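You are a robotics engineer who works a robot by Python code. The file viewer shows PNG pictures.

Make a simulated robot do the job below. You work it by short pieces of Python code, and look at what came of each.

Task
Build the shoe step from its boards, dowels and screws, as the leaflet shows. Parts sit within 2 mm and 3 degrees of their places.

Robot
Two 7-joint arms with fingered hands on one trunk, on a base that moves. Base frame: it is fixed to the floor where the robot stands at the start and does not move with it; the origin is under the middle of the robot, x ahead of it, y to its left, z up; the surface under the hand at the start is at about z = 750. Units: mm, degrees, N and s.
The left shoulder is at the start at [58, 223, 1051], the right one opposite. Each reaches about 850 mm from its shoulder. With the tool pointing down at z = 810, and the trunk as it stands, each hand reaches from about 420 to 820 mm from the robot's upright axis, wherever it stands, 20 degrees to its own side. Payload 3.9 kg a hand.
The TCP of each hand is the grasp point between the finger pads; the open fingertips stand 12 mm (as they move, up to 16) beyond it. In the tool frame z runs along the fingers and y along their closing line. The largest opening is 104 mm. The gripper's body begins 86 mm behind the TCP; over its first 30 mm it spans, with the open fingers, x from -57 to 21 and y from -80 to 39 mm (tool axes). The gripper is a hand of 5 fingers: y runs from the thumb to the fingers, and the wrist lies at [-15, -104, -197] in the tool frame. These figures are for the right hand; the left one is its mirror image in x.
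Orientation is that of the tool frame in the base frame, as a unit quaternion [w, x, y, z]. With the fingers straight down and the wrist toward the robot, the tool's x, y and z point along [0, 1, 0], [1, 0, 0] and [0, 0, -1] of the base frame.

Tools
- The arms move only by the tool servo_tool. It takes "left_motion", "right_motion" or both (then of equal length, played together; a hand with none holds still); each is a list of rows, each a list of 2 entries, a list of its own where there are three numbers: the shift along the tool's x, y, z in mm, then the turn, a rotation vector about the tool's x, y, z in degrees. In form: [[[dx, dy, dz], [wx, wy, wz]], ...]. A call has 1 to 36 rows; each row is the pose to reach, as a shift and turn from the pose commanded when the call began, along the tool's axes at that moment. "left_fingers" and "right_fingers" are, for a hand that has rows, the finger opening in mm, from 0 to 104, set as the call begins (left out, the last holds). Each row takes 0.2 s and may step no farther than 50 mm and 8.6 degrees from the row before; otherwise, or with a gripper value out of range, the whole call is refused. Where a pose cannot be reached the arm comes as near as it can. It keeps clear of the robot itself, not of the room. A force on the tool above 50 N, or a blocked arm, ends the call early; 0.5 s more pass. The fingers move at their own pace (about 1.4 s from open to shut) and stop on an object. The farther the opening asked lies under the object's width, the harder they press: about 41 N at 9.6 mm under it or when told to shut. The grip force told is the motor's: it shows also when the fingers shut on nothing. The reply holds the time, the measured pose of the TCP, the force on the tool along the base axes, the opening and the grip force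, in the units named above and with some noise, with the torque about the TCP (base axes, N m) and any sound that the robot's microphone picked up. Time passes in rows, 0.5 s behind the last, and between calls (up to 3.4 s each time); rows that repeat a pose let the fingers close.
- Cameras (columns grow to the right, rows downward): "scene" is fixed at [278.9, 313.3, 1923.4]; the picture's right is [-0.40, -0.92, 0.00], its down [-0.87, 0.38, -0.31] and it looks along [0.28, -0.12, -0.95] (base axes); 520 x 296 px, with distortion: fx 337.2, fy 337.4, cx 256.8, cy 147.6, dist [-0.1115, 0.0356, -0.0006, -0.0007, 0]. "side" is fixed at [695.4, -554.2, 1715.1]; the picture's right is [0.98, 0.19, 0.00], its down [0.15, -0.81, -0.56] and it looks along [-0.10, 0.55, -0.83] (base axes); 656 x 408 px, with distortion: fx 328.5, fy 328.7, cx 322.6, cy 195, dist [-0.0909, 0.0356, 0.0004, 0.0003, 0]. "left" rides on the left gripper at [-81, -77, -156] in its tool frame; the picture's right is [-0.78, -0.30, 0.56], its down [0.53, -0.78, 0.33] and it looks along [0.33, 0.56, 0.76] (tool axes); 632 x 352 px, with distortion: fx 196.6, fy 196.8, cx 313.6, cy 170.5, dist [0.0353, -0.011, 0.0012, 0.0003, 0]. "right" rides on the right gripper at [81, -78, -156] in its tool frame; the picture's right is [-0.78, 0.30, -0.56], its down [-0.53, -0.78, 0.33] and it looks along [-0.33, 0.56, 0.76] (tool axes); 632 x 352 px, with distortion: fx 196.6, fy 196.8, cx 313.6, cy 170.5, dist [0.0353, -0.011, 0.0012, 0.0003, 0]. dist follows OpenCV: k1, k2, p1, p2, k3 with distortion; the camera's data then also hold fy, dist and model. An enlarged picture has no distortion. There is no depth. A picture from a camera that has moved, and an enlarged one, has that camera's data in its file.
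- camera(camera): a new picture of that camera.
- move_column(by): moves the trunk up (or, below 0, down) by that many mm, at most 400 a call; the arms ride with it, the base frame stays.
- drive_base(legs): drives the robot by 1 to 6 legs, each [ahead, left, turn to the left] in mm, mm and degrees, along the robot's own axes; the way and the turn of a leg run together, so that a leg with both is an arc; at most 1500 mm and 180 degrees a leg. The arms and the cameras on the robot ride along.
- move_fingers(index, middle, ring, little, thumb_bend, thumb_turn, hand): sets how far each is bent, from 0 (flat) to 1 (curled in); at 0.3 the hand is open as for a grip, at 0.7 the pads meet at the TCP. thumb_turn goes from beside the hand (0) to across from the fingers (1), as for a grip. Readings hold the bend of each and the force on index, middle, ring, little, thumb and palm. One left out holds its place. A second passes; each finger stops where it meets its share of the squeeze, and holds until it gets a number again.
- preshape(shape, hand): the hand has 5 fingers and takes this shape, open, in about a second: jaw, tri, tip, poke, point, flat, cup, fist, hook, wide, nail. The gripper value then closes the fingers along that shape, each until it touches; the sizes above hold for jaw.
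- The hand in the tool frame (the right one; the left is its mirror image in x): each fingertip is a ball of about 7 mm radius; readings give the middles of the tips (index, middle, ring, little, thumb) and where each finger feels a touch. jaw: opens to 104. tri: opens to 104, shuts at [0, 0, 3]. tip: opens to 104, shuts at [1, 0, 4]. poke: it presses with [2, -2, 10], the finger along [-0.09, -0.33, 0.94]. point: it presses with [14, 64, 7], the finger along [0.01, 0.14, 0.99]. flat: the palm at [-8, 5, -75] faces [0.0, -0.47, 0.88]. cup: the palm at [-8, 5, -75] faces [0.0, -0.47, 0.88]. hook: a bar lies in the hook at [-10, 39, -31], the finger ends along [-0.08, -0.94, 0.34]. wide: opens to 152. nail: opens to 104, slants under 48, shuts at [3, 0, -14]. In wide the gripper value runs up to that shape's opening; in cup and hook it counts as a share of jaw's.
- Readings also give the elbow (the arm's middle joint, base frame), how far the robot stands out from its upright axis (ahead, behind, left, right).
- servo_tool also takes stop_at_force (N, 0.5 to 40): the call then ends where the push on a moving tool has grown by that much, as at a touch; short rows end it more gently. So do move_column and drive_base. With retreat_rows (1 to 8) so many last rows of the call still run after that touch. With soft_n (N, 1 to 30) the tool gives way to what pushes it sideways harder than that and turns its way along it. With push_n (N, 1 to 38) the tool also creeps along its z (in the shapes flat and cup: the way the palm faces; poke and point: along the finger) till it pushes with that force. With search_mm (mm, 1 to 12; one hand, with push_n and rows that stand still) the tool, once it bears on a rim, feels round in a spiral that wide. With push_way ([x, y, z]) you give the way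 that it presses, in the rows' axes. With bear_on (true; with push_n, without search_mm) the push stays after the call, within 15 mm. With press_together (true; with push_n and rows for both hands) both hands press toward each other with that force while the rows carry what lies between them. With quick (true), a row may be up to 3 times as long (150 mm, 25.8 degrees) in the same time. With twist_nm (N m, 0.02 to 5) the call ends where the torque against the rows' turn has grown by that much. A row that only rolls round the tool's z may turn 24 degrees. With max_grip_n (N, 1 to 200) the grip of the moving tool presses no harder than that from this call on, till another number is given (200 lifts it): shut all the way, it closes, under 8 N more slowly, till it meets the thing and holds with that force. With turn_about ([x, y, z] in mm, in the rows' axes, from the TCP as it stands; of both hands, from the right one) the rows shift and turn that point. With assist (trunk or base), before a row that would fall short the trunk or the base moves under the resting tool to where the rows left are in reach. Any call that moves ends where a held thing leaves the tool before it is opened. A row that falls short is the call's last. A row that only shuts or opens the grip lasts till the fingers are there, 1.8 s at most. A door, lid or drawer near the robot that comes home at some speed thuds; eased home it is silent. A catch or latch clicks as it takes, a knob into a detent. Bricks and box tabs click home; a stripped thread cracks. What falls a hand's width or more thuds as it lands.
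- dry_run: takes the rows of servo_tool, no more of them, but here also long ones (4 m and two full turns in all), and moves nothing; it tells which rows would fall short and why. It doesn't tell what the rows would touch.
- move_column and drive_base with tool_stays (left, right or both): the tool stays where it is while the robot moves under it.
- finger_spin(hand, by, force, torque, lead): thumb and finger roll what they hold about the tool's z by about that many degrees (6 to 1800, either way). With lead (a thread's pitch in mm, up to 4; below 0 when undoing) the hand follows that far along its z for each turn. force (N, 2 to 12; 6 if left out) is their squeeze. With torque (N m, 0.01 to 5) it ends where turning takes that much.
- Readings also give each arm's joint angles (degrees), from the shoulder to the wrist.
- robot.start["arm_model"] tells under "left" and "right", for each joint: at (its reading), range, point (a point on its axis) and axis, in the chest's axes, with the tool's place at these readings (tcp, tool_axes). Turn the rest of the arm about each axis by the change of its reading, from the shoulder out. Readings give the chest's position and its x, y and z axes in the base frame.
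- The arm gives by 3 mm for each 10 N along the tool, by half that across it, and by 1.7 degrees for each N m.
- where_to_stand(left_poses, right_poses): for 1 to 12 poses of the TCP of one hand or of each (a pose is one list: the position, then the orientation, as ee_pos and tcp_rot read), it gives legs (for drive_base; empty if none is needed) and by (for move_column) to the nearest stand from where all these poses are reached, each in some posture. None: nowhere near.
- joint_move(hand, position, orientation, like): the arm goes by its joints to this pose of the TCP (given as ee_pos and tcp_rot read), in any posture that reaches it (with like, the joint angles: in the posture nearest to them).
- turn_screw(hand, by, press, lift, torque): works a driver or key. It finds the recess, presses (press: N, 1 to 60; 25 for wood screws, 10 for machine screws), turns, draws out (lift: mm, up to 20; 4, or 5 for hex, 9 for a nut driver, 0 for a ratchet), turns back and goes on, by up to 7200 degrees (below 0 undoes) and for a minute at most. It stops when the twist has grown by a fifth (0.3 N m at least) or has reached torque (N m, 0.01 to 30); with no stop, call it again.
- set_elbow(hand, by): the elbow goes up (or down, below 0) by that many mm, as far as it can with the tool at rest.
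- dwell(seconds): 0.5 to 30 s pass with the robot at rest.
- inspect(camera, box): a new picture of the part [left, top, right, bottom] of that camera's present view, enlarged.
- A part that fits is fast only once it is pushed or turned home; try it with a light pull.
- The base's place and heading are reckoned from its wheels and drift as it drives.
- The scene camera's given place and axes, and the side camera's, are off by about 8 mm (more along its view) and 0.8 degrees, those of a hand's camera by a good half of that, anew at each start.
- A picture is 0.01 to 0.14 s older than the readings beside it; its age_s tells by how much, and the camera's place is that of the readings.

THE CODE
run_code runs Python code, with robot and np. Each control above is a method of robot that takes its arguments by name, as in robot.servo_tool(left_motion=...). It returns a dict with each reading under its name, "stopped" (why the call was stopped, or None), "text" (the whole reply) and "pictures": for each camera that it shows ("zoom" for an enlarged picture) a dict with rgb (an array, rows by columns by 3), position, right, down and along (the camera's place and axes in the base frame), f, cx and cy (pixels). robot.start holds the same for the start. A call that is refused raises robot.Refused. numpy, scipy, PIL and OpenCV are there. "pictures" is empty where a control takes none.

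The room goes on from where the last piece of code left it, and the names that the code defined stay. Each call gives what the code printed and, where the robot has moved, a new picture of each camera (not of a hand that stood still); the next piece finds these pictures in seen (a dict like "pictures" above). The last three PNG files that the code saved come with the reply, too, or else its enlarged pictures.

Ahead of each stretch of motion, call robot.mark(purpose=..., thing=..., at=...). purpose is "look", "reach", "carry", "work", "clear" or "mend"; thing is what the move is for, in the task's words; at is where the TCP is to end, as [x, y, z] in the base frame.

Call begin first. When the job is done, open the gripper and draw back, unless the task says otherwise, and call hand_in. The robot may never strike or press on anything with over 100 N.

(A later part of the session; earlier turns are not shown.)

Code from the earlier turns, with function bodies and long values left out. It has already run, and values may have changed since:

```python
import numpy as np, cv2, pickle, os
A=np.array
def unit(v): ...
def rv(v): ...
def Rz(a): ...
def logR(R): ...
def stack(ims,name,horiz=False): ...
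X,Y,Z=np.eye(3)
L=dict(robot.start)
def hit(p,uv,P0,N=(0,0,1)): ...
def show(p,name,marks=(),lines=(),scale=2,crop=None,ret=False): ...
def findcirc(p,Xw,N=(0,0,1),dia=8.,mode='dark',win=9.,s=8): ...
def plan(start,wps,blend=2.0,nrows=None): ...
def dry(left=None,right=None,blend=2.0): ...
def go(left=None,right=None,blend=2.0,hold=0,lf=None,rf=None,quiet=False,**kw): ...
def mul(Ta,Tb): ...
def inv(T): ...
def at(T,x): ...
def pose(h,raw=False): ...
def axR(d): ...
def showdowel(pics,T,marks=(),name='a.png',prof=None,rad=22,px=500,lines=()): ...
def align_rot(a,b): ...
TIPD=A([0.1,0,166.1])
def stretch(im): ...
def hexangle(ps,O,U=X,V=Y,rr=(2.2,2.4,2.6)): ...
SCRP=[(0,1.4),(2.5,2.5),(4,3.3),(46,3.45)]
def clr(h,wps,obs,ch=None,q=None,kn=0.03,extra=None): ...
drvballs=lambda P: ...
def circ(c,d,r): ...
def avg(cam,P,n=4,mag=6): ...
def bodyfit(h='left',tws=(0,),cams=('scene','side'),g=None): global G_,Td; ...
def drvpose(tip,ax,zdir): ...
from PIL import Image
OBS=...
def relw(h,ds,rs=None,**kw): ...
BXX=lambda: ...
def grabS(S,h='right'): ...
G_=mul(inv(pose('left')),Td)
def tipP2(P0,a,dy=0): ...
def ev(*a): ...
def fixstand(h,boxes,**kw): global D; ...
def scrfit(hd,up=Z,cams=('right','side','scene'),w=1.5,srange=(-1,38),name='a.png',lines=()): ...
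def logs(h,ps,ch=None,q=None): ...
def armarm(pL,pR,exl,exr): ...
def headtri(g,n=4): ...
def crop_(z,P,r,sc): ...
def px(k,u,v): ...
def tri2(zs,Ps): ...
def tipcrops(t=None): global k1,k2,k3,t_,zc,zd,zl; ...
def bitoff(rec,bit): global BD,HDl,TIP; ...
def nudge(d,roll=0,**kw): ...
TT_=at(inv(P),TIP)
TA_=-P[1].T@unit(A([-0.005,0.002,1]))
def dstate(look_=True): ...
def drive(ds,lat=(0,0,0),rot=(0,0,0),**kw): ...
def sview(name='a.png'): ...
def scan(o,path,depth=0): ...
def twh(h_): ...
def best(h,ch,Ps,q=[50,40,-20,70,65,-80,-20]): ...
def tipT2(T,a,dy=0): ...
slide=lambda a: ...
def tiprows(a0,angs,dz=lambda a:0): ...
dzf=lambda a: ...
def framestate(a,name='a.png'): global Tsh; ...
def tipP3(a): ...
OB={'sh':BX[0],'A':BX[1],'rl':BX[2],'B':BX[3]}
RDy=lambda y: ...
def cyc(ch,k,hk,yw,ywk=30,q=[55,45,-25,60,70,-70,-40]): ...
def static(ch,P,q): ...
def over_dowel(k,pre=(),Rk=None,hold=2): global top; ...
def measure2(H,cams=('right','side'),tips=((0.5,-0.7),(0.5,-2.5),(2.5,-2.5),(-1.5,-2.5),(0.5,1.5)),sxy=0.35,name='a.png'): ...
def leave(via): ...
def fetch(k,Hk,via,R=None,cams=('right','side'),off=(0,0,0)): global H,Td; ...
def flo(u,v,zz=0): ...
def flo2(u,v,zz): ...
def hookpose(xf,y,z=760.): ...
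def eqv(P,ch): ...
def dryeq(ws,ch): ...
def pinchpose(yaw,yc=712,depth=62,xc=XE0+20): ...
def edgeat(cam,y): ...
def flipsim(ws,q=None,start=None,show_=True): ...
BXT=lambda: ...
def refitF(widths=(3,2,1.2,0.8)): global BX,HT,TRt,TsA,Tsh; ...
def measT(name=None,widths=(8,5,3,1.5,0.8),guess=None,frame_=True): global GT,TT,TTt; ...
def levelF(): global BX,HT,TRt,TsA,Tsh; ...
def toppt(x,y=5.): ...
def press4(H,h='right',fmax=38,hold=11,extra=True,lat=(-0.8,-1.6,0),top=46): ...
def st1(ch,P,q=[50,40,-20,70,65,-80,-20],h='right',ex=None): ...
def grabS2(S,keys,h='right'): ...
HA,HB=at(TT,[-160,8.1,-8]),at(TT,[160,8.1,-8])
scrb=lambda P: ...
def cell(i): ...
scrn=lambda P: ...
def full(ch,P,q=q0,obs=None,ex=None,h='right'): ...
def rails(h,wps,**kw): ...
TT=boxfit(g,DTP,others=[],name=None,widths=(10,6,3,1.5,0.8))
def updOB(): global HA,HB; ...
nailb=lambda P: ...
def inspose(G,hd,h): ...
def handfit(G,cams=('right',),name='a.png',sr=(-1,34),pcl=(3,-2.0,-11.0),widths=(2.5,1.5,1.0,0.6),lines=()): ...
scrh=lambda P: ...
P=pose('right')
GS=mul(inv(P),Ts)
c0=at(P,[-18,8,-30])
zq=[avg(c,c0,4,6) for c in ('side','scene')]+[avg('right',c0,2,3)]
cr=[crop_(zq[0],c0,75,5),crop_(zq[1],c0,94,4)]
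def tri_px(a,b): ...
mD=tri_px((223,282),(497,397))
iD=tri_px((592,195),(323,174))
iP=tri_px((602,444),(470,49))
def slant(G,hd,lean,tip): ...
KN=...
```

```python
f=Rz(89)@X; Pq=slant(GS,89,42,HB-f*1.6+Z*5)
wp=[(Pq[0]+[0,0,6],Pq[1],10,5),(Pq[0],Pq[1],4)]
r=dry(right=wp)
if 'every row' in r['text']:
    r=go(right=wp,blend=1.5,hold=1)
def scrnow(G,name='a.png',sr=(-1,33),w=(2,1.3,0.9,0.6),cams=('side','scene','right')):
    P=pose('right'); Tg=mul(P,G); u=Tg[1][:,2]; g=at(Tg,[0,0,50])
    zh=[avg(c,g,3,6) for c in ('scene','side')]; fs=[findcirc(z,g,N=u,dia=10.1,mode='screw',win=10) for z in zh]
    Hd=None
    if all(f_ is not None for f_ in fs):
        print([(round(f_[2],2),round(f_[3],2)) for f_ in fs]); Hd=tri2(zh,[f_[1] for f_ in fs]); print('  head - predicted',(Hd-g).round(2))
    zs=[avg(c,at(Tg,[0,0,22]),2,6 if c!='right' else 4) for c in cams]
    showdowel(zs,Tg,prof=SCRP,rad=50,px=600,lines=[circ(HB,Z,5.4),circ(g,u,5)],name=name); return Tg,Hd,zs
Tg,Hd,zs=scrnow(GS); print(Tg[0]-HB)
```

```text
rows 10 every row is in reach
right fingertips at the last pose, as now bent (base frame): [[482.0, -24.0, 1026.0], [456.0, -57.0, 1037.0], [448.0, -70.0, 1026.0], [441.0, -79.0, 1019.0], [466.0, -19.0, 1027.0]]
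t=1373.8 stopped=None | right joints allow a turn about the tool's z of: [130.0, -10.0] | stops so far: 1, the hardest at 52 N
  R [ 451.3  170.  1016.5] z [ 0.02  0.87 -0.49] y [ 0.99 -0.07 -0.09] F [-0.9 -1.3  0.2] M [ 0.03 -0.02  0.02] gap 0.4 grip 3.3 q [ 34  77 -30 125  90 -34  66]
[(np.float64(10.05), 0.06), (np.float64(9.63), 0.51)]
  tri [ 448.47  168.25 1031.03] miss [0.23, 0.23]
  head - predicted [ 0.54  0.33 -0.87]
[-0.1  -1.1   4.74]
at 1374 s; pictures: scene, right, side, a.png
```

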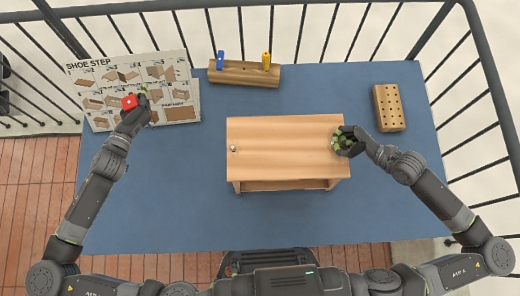

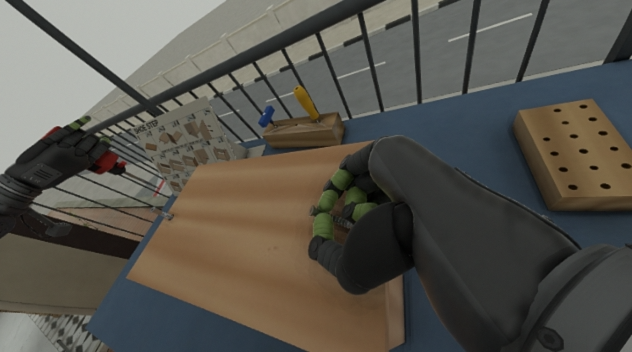

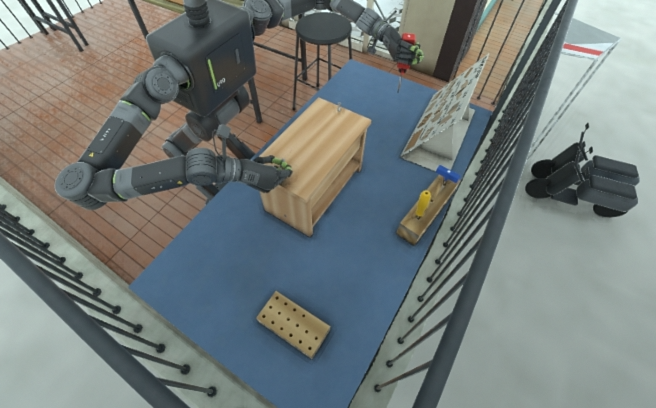

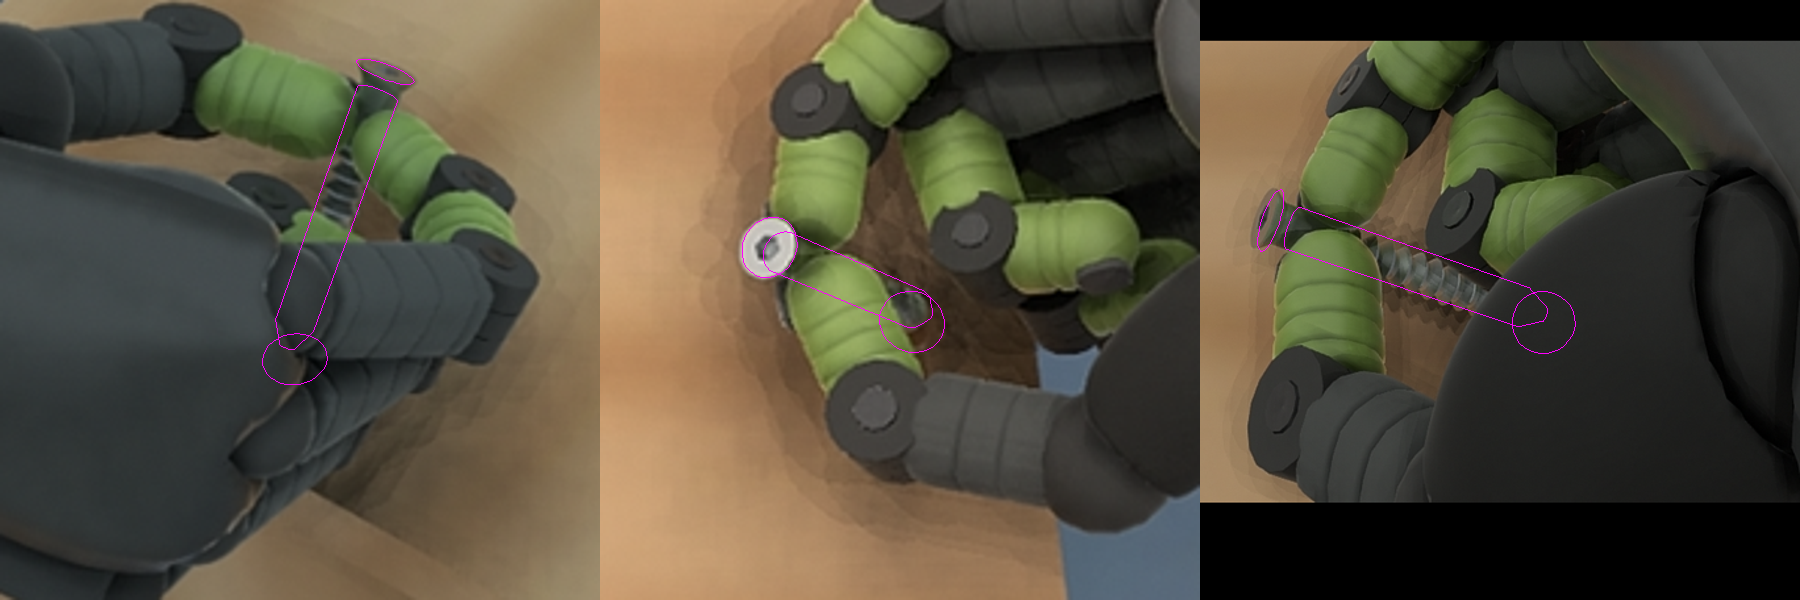

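```python
def tipzoom(name='a.png',G=None):
    z=avg('scene',HB,6,6); zr=avg('right',at(pose('right'),[-10,-2,-12]),2,5)
    i1=show(z,None,crop=(HB,26),scale=14); a=np.asarray(i1).astype(float); a=(np.clip(a/160,0,1)**0.7*255).astype(np.uint8); i1=Image.fromarray(a)
    z2=dict(z,rgb=(np.clip(np.asarray(z['rgb'])/160,0,1)**0.7*255).astype(np.uint8)); Tg=mul(pose('right'),G or GS)
    i2=show(z2,None,crop=(HB,26),scale=14,lines=[circ(HB,Z,5.4),circ(HB-[0,0,4.4],Z,3.75),circ(at(Tg,[0,0,4]),Tg[1][:,2],3.3)],marks=[Tg[0]])
    stack([i1,i2],name,True)
tipzoom(); e=measT(frame_=False,guess=TT)
```

```text
asm [458.92 295.26 982.17] sd [0.01 0.02 0.02 0.01 0.01 0.  ] [('scene', 361, 348), ('side', 338, 302)]
  top [-0.05  0.05  0.28] [0.01 0.03 0.03] {'Ab': [-0.1, 0.1, 0.3], 'Af': [-0.1, 0.0, 0.3], 'Bb': [0.0, 0.1, 0.2], 'Bf': [0.0, 0.0, 0.3]} grip [125.4   5.  -34.3]
at 1374 s; pictures: a.png
```

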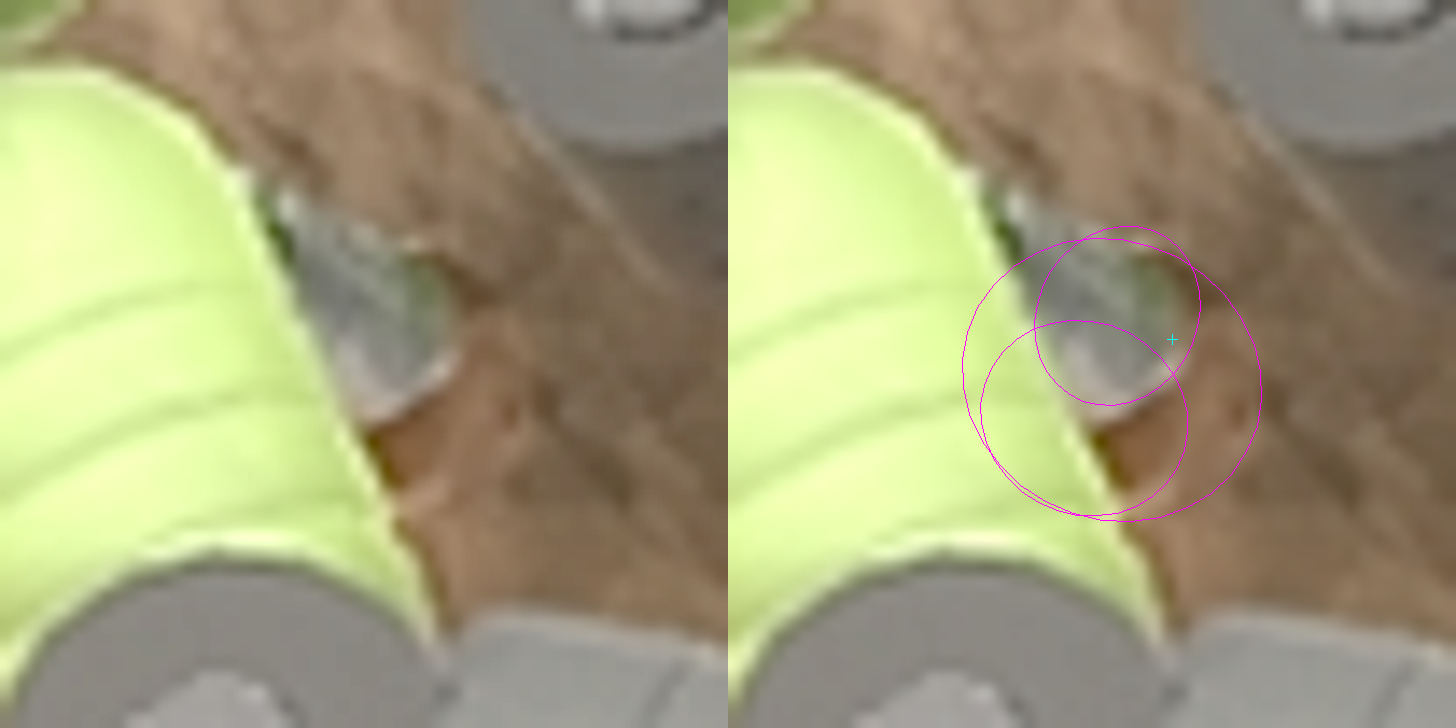

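```python
r=relw('right',[(0.1,-0.6,-2.5),(0.2,-1.1,-5),(0.2,-1.3,-7.3),(0.2,-1.3,-7.3)],stop_at_force=2.5); print(L['right_finger forces'],L.get('right_touch'))
Tg,Hd,zs=scrnow(GS,name='b.png'); print(Tg[0]-HB); tipzoom()
```

```text
t=1374.9 stopped=None | right joints allow a turn about the tool's z of: [130.0, -10.0] | stops so far: 1, the hardest at 52 N
  R [ 452.2  167.5 1010.4] z [ 0.02  0.87 -0.49] y [ 0.99 -0.07 -0.09] F [ 0.5 -0.5  0. ] M [0.   0.04 0.04] gap 0.4 grip 3.1 q [ 33  77 -30 125  90 -33  65]
[2.3, 0.1, 0.1, 0.1, 2.2, 0.0] [[2.2, 0.0, -10.5], None, None, None, [2.0, -5.1, -11.8]]
[(np.float64(10.06), 0.05), (np.float64(9.74), 0.51)]
  tri [ 447.79  166.8  1024.86] miss [0.41, 0.41]
  head - predicted [-1.07  1.42 -0.91]
[ 0.87 -3.66 -1.37]
at 1375 s; pictures: scene, right, side, b.png, a.png
```

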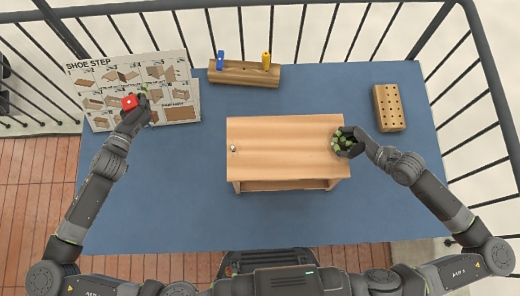

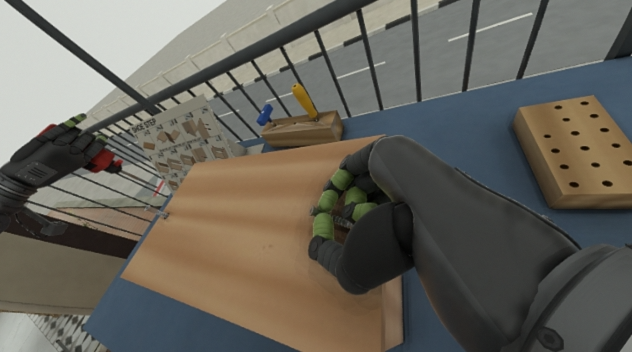

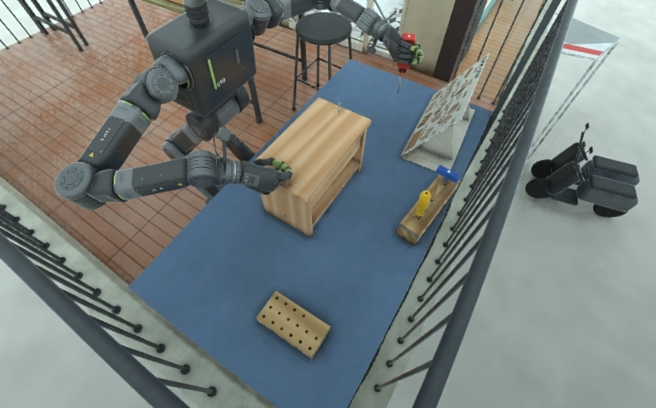

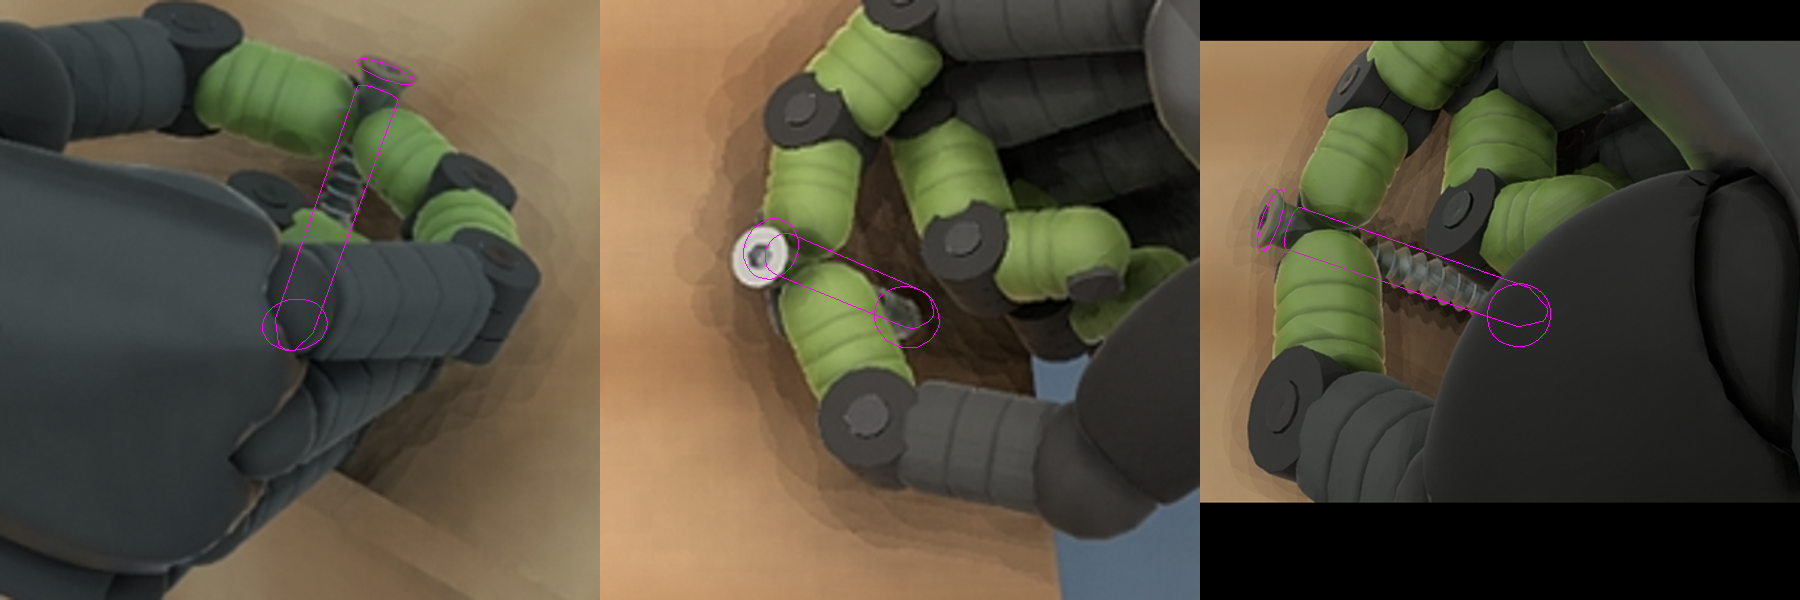

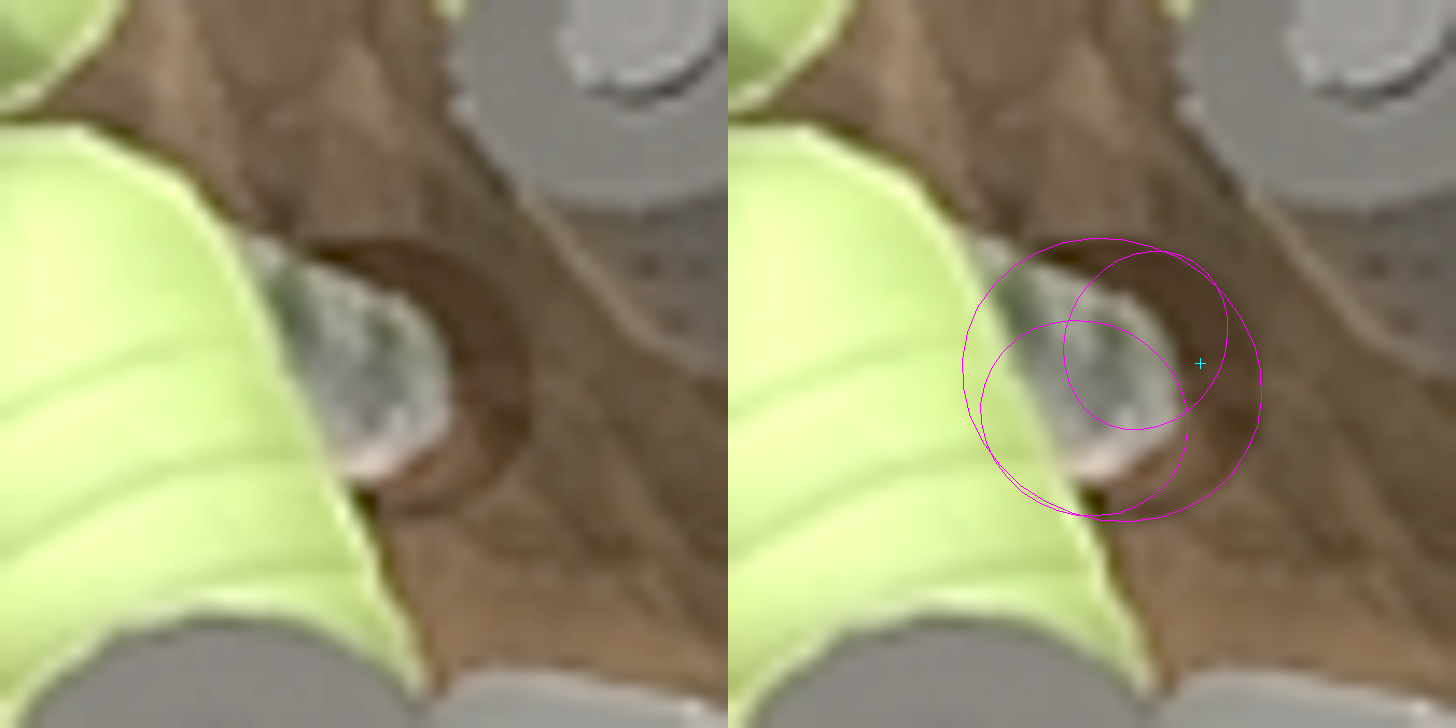

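```python
def pin(th,d,t): return -f*t-Z*d+40*(np.sin(np.radians(th))*f+np.cos(np.radians(th))*Z)
p0_=pin(42,2.3,1.7)
ds=[pin(*a)-p0_ for a in ((41,3.4,2.0),(37,4.2,2.2),(32,4.9,2.1),(27,5.5,1.8),(22,6.2,1.5),(22,6.2,1.5))]; print(np.round(ds,1))
r=relw('right',ds,stop_at_force=3.0); print(L['right_finger forces'],L.get('right_touch'))
def pivG(G,ang):
    u=G[1][:,2]; c=unit(A([0.1,1,0.])-u*(u@A([0.1,1,0.]))); pc=at(G,[0,0,40]); Q=rv(c*ang); return pc+Q@(G[0]-pc),Q@G[1]
G20=pivG(GS,20); print(G20[1][:,2],mul(pose('right'),G20)[1][:,2])
Tg,Hd,zs=scrnow(G20,name='b.png'); print(Tg[0]-HB); tipzoom(G=G20)
```

```text
[[ -0.   -0.8  -0.6]
 [ -0.1  -3.2   0.3]
 [ -0.1  -6.    1.6]
 [ -0.2  -8.7   2.7]
 [ -0.2 -11.6   3.5]
 [ -0.2 -11.6   3.5]]
t=1376.4 stopped=None | right joints allow a turn about the tool's z of: [130.0, -10.0] | stops so far: 1, the hardest at 52 N
  R [ 450.4  155.5 1013.1] z [ 0.02  0.87 -0.49] y [ 0.99 -0.07 -0.09] F [0.1 1.7 0.5] M [-0.02 -0.01 -0.02] gap 0.4 grip 3.4 q [ 31  80 -29 124  95 -32  60]
[3.8, 0.1, 0.0, 0.0, 3.0, 0.1] [[1.1, 0.9, -9.4], None, None, None, [2.0, -5.2, -11.5]]
[ 0.99 -0.1  -0.13] [0.   0.38 0.93]
[(np.float64(9.96), 0.05), (np.float64(9.66), 0.27)]
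  tri [ 448.12  153.16 1030.24] miss [0.08, 0.08]
  head - predicted [ 1.18  2.67 -0.11]
[-0.73 -3.83 -6.06]
at 1376 s; pictures: scene, right, side, b.png, a.png
```

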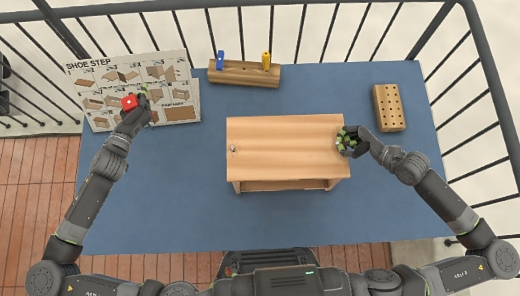

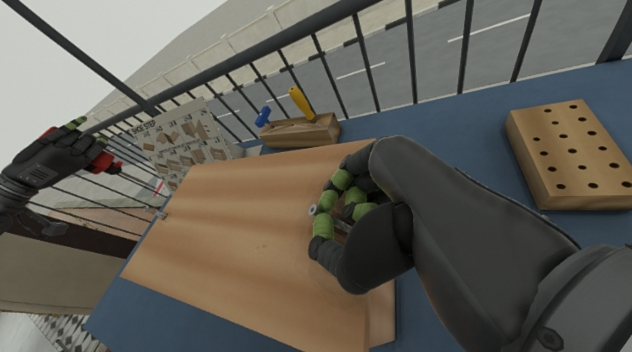

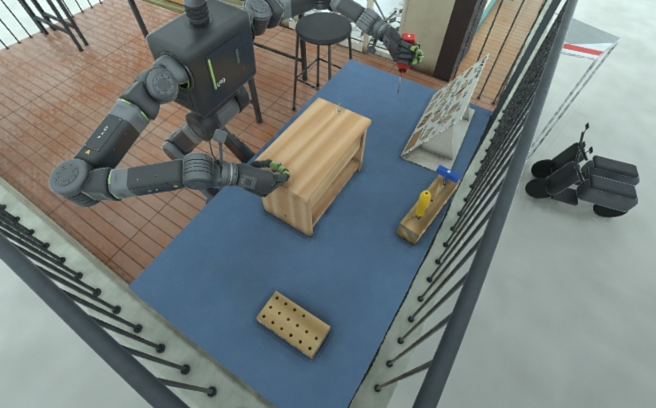

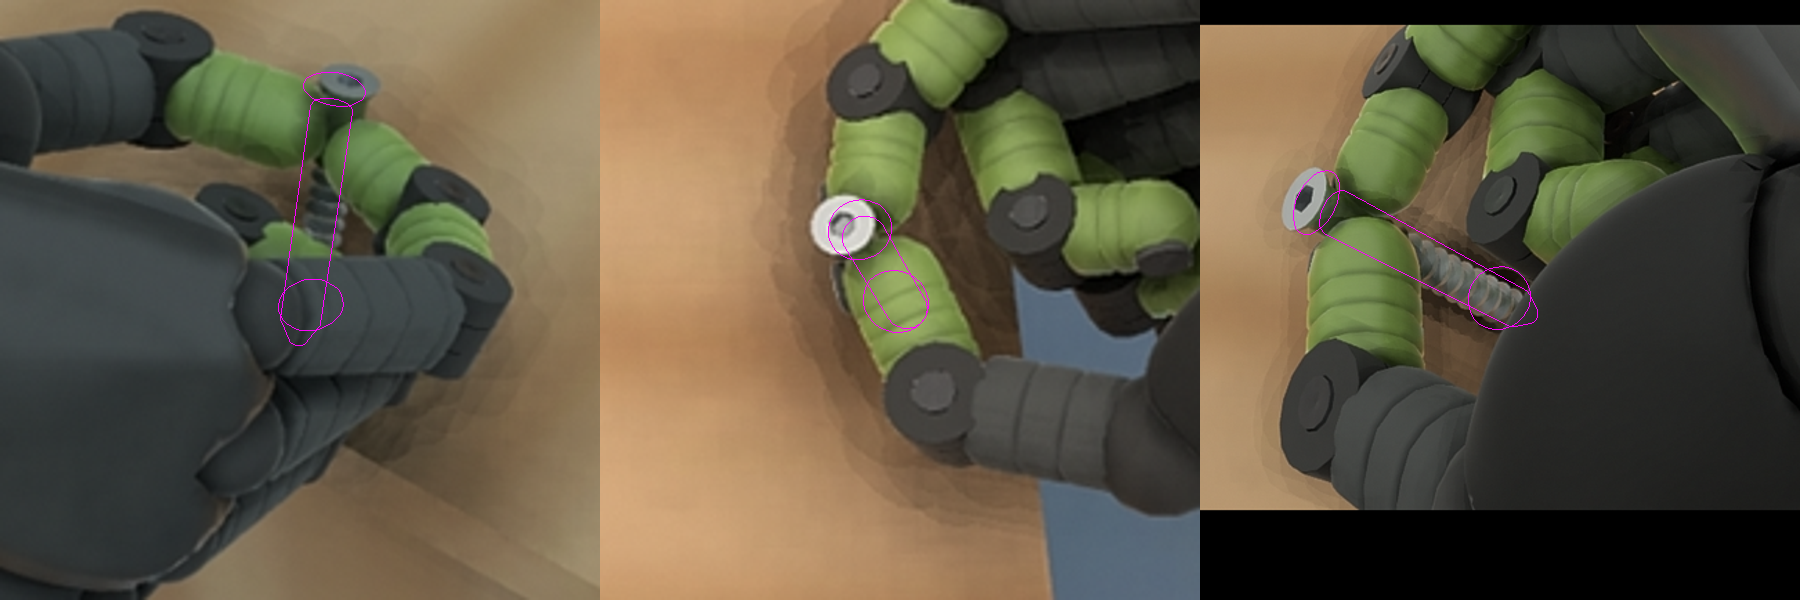

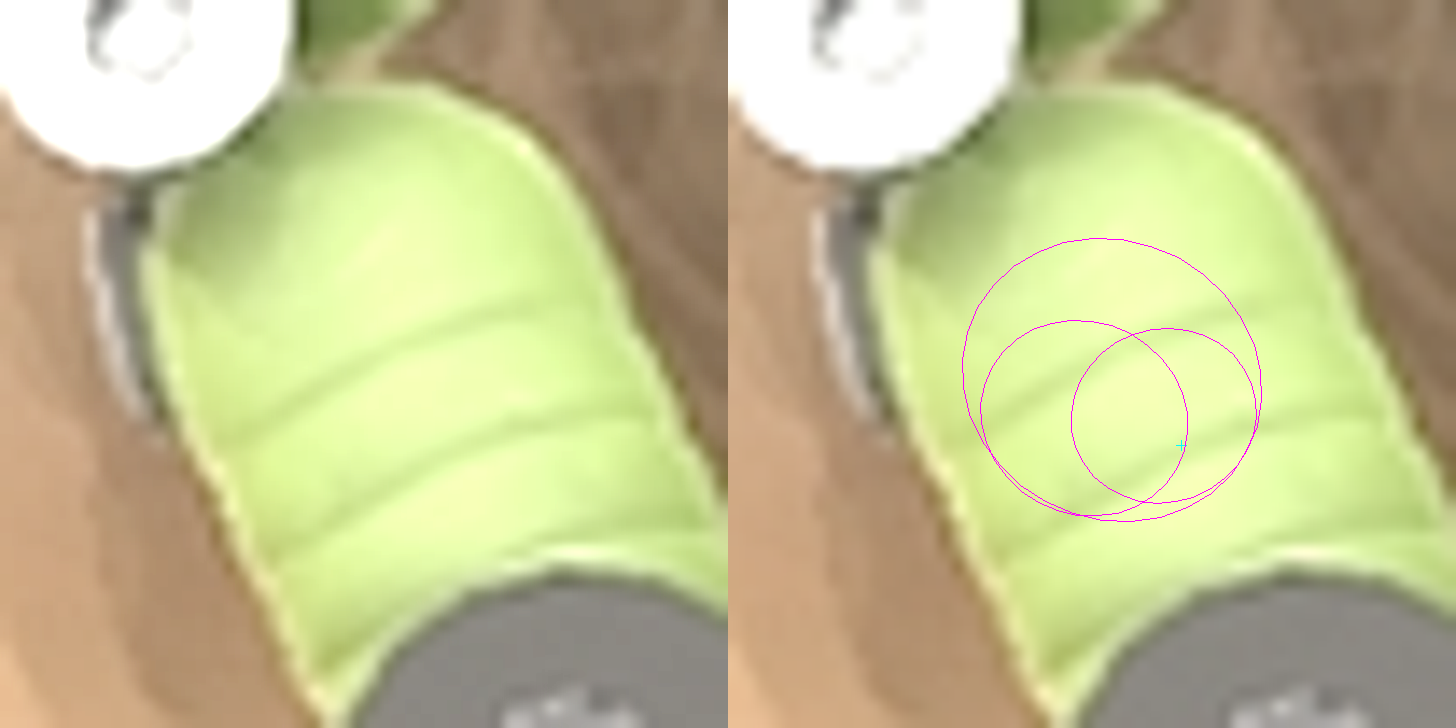

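```python
P=pose('right'); hv=Hd-HB; t0=2.0; th0=np.degrees(np.arcsin((hv@f+t0)/50)); d0=50*np.cos(np.radians(th0))-hv[2]; tip0=HB-f*t0-Z*d0; u0=unit(Hd-tip0); print(th0,d0,u0)
ds=[];rs=[]
for th,d,t in ((19,6.3,1.6),(14,7.0,1.2),(9,8.0,0.8),(4.5,9.3,0.4),(1.5,11,0.1),(0.5,13.5,0),(0.5,15.5,0),(0.5,16.5,0)):
    u=np.sin(np.radians(th))*f+np.cos(np.radians(th))*Z; Q=align_rot(u0,u); tp=HB-f*t-Z*d
    ds.append(tp+Q@(P[0]-tip0)-P[0]); rs.append(logR(Q))
print(np.round(ds,1)); GSn=mul(inv(P),(tip0,axR(u0)))
r=relw('right',ds,rs,stop_at_force=2.5); print(L['right_finger forces'],L.get('right_touch'))
Tg,Hd,zs=scrnow(GSn,name='b.png'); print(Tg[0]-HB, None if Hd is None else Hd-HB)
```

```text
23.265534067666387 5.821792690274172 [0.01 0.39 0.92]
[[ -0.3  -1.8   1.1]
 [ -0.3  -4.1   2. ]
 [ -0.4  -6.6   2.4]
 [ -0.4  -8.8   2.1]
 [ -0.4 -10.4   1. ]
 [ -0.4 -10.9  -1.3]
 [ -0.4 -10.9  -3.3]
 [ -0.4 -10.9  -4.3]]
t=1378.3 stopped=None | right joints allow a turn about the tool's z of: [170.0, -180.0] | stops so far: 1, the hardest at 52 N
  R [ 451.5  146.1 1008. ] z [ 0.02  0.99 -0.12] y [ 0.99 -0.03 -0.1 ] F [ 1.1 -0.2  0.4] M [ 0.02 -0.02  0.  ] gap 0.4 grip 3.1 q [  5  71 -11 117 138 -24  20]
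[4.3, 0.0, 0.1, 0.0, 3.2, 0.0] [[0.6, 0.6, -8.9], None, None, None, [2.1, -4.6, -11.9]]
[(np.float64(9.99), 0.04), (np.float64(10.0), 0.05)]
  tri [ 446.7   135.52 1023.61] miss [0.04, 0.04]
  head - predicted [-2.38 -1.71  0.71]
[  1.5    1.47 -17.24] [-0.76  0.11 33.48]
at 1378 s; pictures: scene, right, side, b.png
```

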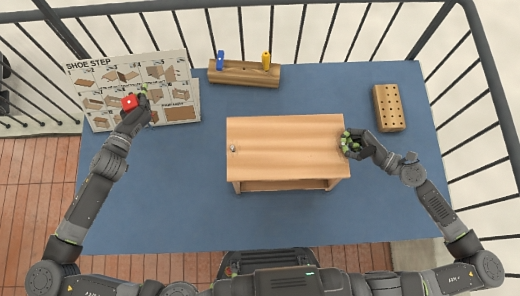

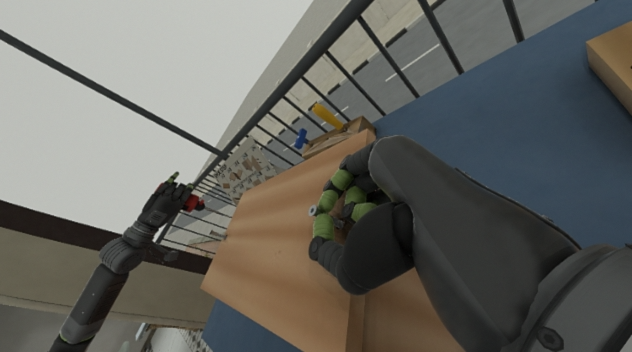

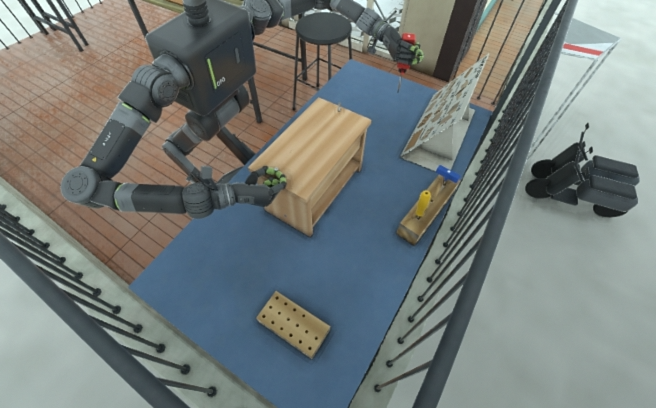

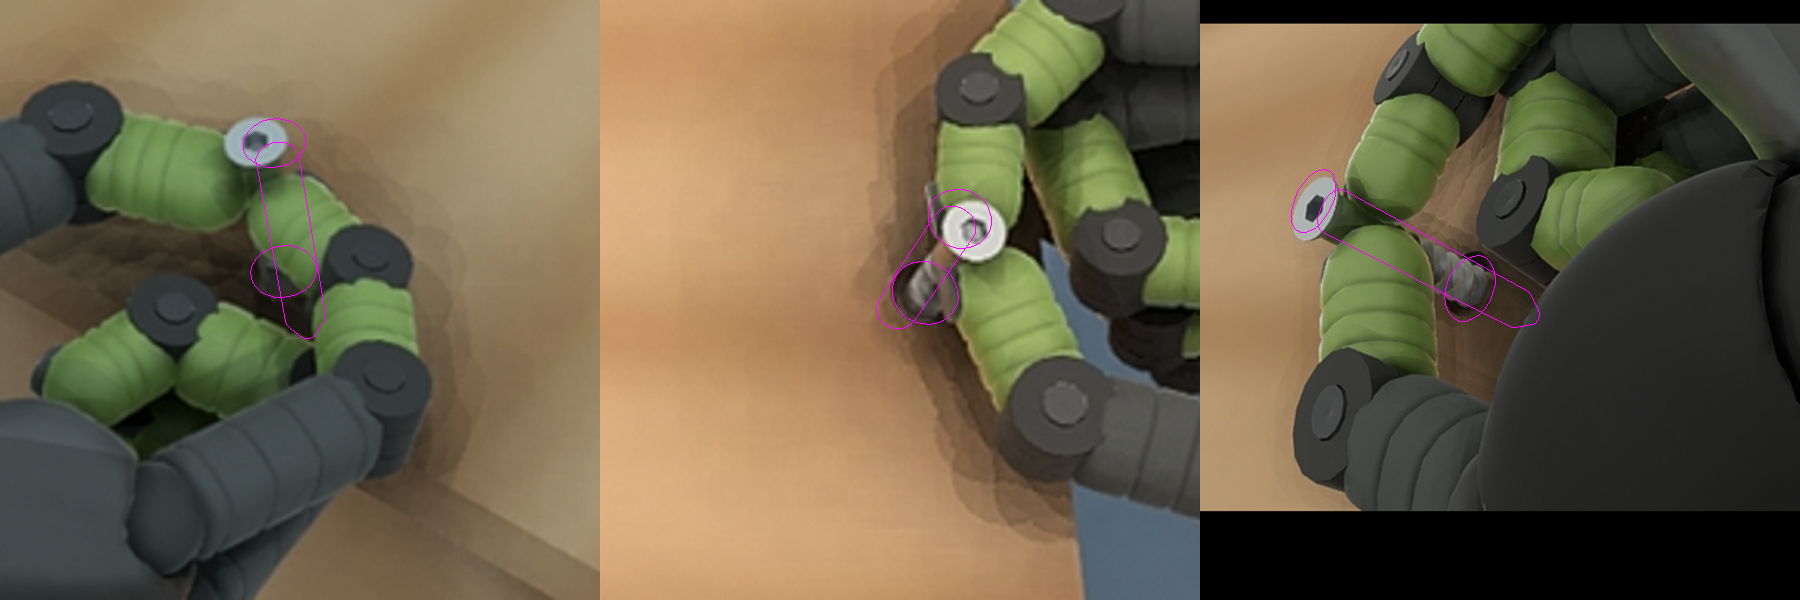

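```python
G_old=G_; pics=bodyfit(); print(logR(G_[1]@G_old[1].T),G_[0]-G_old[0], at(G_,TIPD),TT_,G_[1][:,2],TA_)
HdA,zsA=headtri(HA+[0,0,31]); print(HdA-HA); aA=hexangle([zsA[0]],HdA); aA[2].save('c.png')
psi=-45; Ph=drvpose(HdA+[0,0,14],-Z,Rz(psi)@X); p,R=pose('left')
wl=[(p+[-20,-70,120],Rz(-18)@R),(Ph[0]+[10,40,22],Rz(8)@Ph[1]),(Ph[0],Ph[1],14,4)]
pr,Rr=pose('right'); wr=[(pr+[0,-0.5,0.3],Rr,0.3),(pr+[0,-22,4],Rr,10),(A([440,35,1010.]),Rr,25)]
clr('left',wl,{'top':OB['top'],**{k:OBS[k] for k in ('leaf','key','yel')}},extra=drvballs); clr('right',wr[1:],{})
pl=plan(pose('left'),wl); print([q.round().astype(int).tolist() for q in logs('left',pl)[::2]]); r=dry(left=wl,right=wr)
```

```text
driver in tool [  0.2  -0.7 -59.1] [-117.8    5.8  125.4] [(0.28, 125)]
[-1.66  2.03 -1.57] [-1.51  0.89 -6.8 ] [-163.87   22.93  -48.29] [-162.55   17.73  -47.24] [-0.99  0.14  0.07] [-0.99  0.11  0.03]
  head [ 454.79  456.14 1021.27] [(np.float64(9.95), 0.04), (np.float64(9.9), 0.09)] miss [0.01, 0.01]
[ 0.6   0.8  31.03]
  hex r 2.2 angle 44 centre [ 454.79  456.14 1021.27] score 5.5
  err 0.0 marg 33 {'top': 44, 'leaf': 163, 'key': 320, 'yel': 375} rail 348 end [  73   48  -43  108  125  -50 -127]
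  err 0.0 marg 28 {} rail 151 end [ -7  58  19 103 129 -55  23]
[[67, 79, -61, 110, 45, -14, -53], [85, 79, -70, 109, 88, -17, -91], [87, 76, -63, 107, 111, -27, -109], [84, 71, -57, 110, 120, -33, -118], [80, 63, -51, 111, 125, -40, -121], [78, 55, -47, 110, 126, -45, -123], [75, 51, -45, 109, 125, -48, -126], [73, 48, -43, 108, 124, -50, -126]]
rows 15 every row is in reach
left fingertips at the last pose, as now bent (base frame): [[600.0, 200.0, 1188.0], [609.0, 234.0, 1209.0], [609.0, 227.0, 1224.0], [557.0, 192.0, 1233.0], [611.0, 206.0, 1191.0]]
right fingertips at the last pose, as now bent (base frame): [[421.0, -148.0, 1016.0], [395.0, -181.0, 1009.0], [389.0, -189.0, 994.0], [383.0, -194.0, 983.0], [404.0, -143.0, 1016.0]]
at 1378 s; pictures: scene, side, c.png
```

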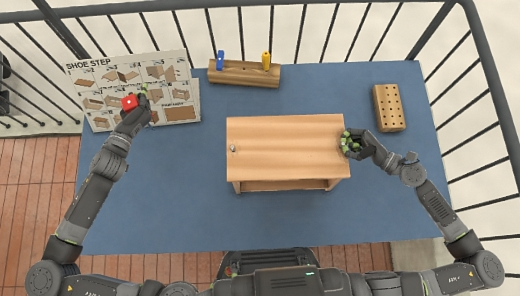

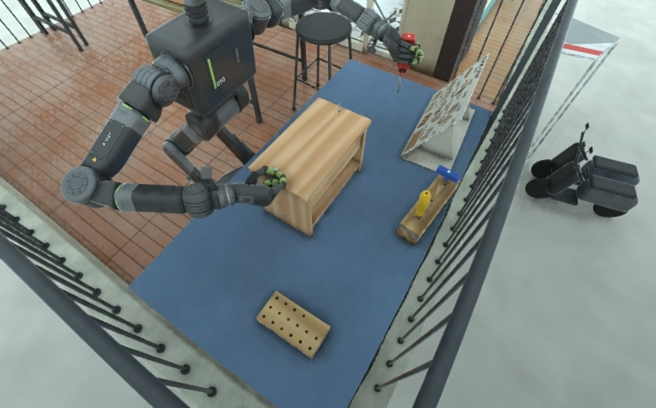

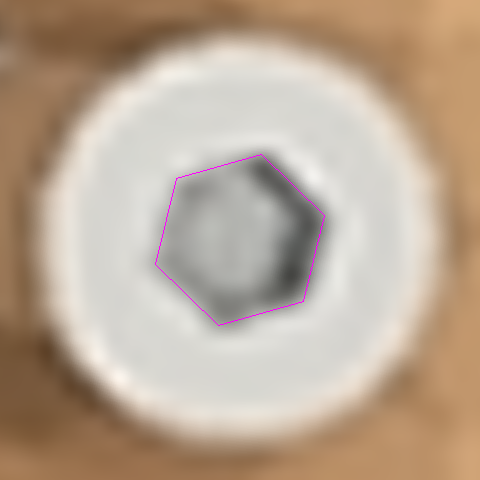

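```python
G_=G_old; print(at(G_,TIPD),TT_)
i0=[i for i in range(388,480) if 'headtri(' in cell(i)][0]
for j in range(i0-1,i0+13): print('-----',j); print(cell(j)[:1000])
```

```text
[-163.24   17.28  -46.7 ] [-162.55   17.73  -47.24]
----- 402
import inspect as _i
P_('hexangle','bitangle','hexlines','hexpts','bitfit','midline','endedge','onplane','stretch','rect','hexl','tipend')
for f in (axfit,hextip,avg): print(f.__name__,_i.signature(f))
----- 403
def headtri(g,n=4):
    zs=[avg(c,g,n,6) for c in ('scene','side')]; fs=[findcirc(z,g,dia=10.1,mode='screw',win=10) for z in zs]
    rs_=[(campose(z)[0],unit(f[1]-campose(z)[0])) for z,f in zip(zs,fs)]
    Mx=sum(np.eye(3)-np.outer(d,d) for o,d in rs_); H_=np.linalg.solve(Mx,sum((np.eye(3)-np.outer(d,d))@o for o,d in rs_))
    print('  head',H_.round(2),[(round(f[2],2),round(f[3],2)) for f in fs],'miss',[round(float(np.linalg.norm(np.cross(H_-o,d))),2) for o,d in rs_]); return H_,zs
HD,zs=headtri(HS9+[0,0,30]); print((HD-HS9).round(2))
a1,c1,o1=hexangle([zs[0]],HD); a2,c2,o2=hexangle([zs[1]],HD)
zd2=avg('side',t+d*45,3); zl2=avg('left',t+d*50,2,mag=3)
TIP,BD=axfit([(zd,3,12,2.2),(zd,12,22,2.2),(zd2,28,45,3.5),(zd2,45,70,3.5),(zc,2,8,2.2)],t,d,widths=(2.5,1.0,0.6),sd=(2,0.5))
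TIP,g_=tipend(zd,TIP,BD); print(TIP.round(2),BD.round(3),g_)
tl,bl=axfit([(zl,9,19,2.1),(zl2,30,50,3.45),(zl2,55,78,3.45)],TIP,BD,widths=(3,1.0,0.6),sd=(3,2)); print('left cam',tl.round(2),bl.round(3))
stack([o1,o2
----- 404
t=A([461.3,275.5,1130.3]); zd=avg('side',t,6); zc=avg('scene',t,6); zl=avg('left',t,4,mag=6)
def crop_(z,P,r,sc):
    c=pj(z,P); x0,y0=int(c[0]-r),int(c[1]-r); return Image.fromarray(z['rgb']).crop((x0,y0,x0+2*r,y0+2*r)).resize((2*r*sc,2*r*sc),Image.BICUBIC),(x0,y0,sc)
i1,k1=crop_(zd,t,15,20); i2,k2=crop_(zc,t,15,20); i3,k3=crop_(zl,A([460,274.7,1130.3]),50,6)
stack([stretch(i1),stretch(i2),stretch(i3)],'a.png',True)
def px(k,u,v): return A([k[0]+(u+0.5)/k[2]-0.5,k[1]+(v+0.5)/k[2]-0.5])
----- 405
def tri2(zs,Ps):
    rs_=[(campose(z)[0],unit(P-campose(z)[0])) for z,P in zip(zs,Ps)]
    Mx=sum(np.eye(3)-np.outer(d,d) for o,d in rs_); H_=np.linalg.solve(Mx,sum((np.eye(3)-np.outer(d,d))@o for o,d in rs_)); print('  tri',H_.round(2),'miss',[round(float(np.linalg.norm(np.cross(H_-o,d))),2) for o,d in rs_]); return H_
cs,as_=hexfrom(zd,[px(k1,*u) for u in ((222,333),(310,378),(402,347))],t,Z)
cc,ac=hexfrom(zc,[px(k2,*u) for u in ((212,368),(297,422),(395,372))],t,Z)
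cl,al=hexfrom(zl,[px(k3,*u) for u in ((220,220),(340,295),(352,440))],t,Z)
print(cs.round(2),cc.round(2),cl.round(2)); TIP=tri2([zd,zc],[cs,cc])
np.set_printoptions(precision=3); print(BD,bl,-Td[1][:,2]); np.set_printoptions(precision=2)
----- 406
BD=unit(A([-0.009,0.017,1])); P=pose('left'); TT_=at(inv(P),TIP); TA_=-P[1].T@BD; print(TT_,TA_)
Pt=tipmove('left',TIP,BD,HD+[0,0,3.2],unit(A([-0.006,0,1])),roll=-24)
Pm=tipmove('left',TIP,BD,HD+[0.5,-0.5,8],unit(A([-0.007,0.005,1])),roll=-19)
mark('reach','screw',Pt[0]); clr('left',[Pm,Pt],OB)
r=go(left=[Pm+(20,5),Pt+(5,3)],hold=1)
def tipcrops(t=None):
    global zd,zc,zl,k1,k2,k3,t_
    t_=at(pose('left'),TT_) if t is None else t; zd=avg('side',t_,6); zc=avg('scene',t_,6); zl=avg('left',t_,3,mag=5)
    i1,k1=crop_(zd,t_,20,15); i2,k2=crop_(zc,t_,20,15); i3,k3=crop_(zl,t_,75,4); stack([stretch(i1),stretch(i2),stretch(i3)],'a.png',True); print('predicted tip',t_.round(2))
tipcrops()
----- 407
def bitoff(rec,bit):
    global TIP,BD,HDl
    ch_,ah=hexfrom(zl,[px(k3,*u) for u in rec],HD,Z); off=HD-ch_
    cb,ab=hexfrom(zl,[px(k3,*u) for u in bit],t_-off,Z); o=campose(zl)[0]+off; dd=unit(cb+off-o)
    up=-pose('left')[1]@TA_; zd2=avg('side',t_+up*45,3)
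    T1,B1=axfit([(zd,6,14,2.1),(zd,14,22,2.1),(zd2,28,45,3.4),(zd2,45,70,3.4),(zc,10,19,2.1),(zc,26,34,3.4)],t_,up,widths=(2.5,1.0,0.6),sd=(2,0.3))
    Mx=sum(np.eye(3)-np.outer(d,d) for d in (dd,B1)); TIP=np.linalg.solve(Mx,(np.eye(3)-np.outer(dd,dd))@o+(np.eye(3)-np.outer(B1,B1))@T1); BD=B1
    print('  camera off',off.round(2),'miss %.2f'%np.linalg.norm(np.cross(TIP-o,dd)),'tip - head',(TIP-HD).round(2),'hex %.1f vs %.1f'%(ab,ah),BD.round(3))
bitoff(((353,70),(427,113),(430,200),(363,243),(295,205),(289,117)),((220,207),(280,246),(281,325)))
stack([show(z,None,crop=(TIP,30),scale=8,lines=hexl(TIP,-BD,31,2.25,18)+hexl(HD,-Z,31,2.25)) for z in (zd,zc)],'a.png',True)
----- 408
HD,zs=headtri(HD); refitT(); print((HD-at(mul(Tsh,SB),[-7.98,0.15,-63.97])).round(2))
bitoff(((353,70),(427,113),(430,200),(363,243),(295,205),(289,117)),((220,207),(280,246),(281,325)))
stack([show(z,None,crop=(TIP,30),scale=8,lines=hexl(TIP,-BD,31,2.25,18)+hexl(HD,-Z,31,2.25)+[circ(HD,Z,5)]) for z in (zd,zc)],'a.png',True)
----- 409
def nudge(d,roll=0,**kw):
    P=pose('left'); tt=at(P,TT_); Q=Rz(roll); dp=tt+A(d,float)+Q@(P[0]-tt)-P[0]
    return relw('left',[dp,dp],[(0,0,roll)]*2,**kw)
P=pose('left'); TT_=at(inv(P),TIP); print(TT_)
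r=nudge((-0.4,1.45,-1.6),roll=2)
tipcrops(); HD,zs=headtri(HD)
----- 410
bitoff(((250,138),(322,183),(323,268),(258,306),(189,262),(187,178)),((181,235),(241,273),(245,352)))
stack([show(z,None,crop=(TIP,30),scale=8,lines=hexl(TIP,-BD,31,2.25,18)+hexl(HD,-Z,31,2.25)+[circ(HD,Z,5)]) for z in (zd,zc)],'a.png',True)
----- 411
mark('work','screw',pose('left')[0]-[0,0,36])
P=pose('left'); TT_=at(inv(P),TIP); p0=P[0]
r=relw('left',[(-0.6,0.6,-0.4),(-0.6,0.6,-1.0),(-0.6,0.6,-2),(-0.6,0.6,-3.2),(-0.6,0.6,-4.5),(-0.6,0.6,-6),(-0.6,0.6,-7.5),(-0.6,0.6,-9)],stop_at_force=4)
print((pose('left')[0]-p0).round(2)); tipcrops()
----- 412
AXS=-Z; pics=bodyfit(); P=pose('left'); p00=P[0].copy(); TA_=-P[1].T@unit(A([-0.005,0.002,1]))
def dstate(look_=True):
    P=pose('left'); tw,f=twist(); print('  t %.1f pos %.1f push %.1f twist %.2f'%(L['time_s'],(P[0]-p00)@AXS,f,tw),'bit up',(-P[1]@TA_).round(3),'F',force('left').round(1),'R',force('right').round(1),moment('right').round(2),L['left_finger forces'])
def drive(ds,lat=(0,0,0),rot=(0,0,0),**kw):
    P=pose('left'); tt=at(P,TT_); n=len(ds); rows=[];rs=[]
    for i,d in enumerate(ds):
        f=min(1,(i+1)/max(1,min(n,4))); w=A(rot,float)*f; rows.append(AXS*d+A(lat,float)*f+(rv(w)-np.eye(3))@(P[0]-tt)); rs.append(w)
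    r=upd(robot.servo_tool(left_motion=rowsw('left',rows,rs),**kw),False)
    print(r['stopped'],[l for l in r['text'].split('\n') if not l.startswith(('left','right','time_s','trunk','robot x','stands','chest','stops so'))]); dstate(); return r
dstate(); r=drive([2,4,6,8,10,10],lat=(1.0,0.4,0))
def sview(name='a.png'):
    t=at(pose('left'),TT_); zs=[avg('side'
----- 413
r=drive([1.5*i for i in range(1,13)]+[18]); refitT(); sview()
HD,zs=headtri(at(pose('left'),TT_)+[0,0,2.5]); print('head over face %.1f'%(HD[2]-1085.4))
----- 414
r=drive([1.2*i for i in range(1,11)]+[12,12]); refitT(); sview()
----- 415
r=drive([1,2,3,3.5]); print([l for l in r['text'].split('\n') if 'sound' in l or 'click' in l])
at 1378 s; pictures: none, as the robot has not moved
```

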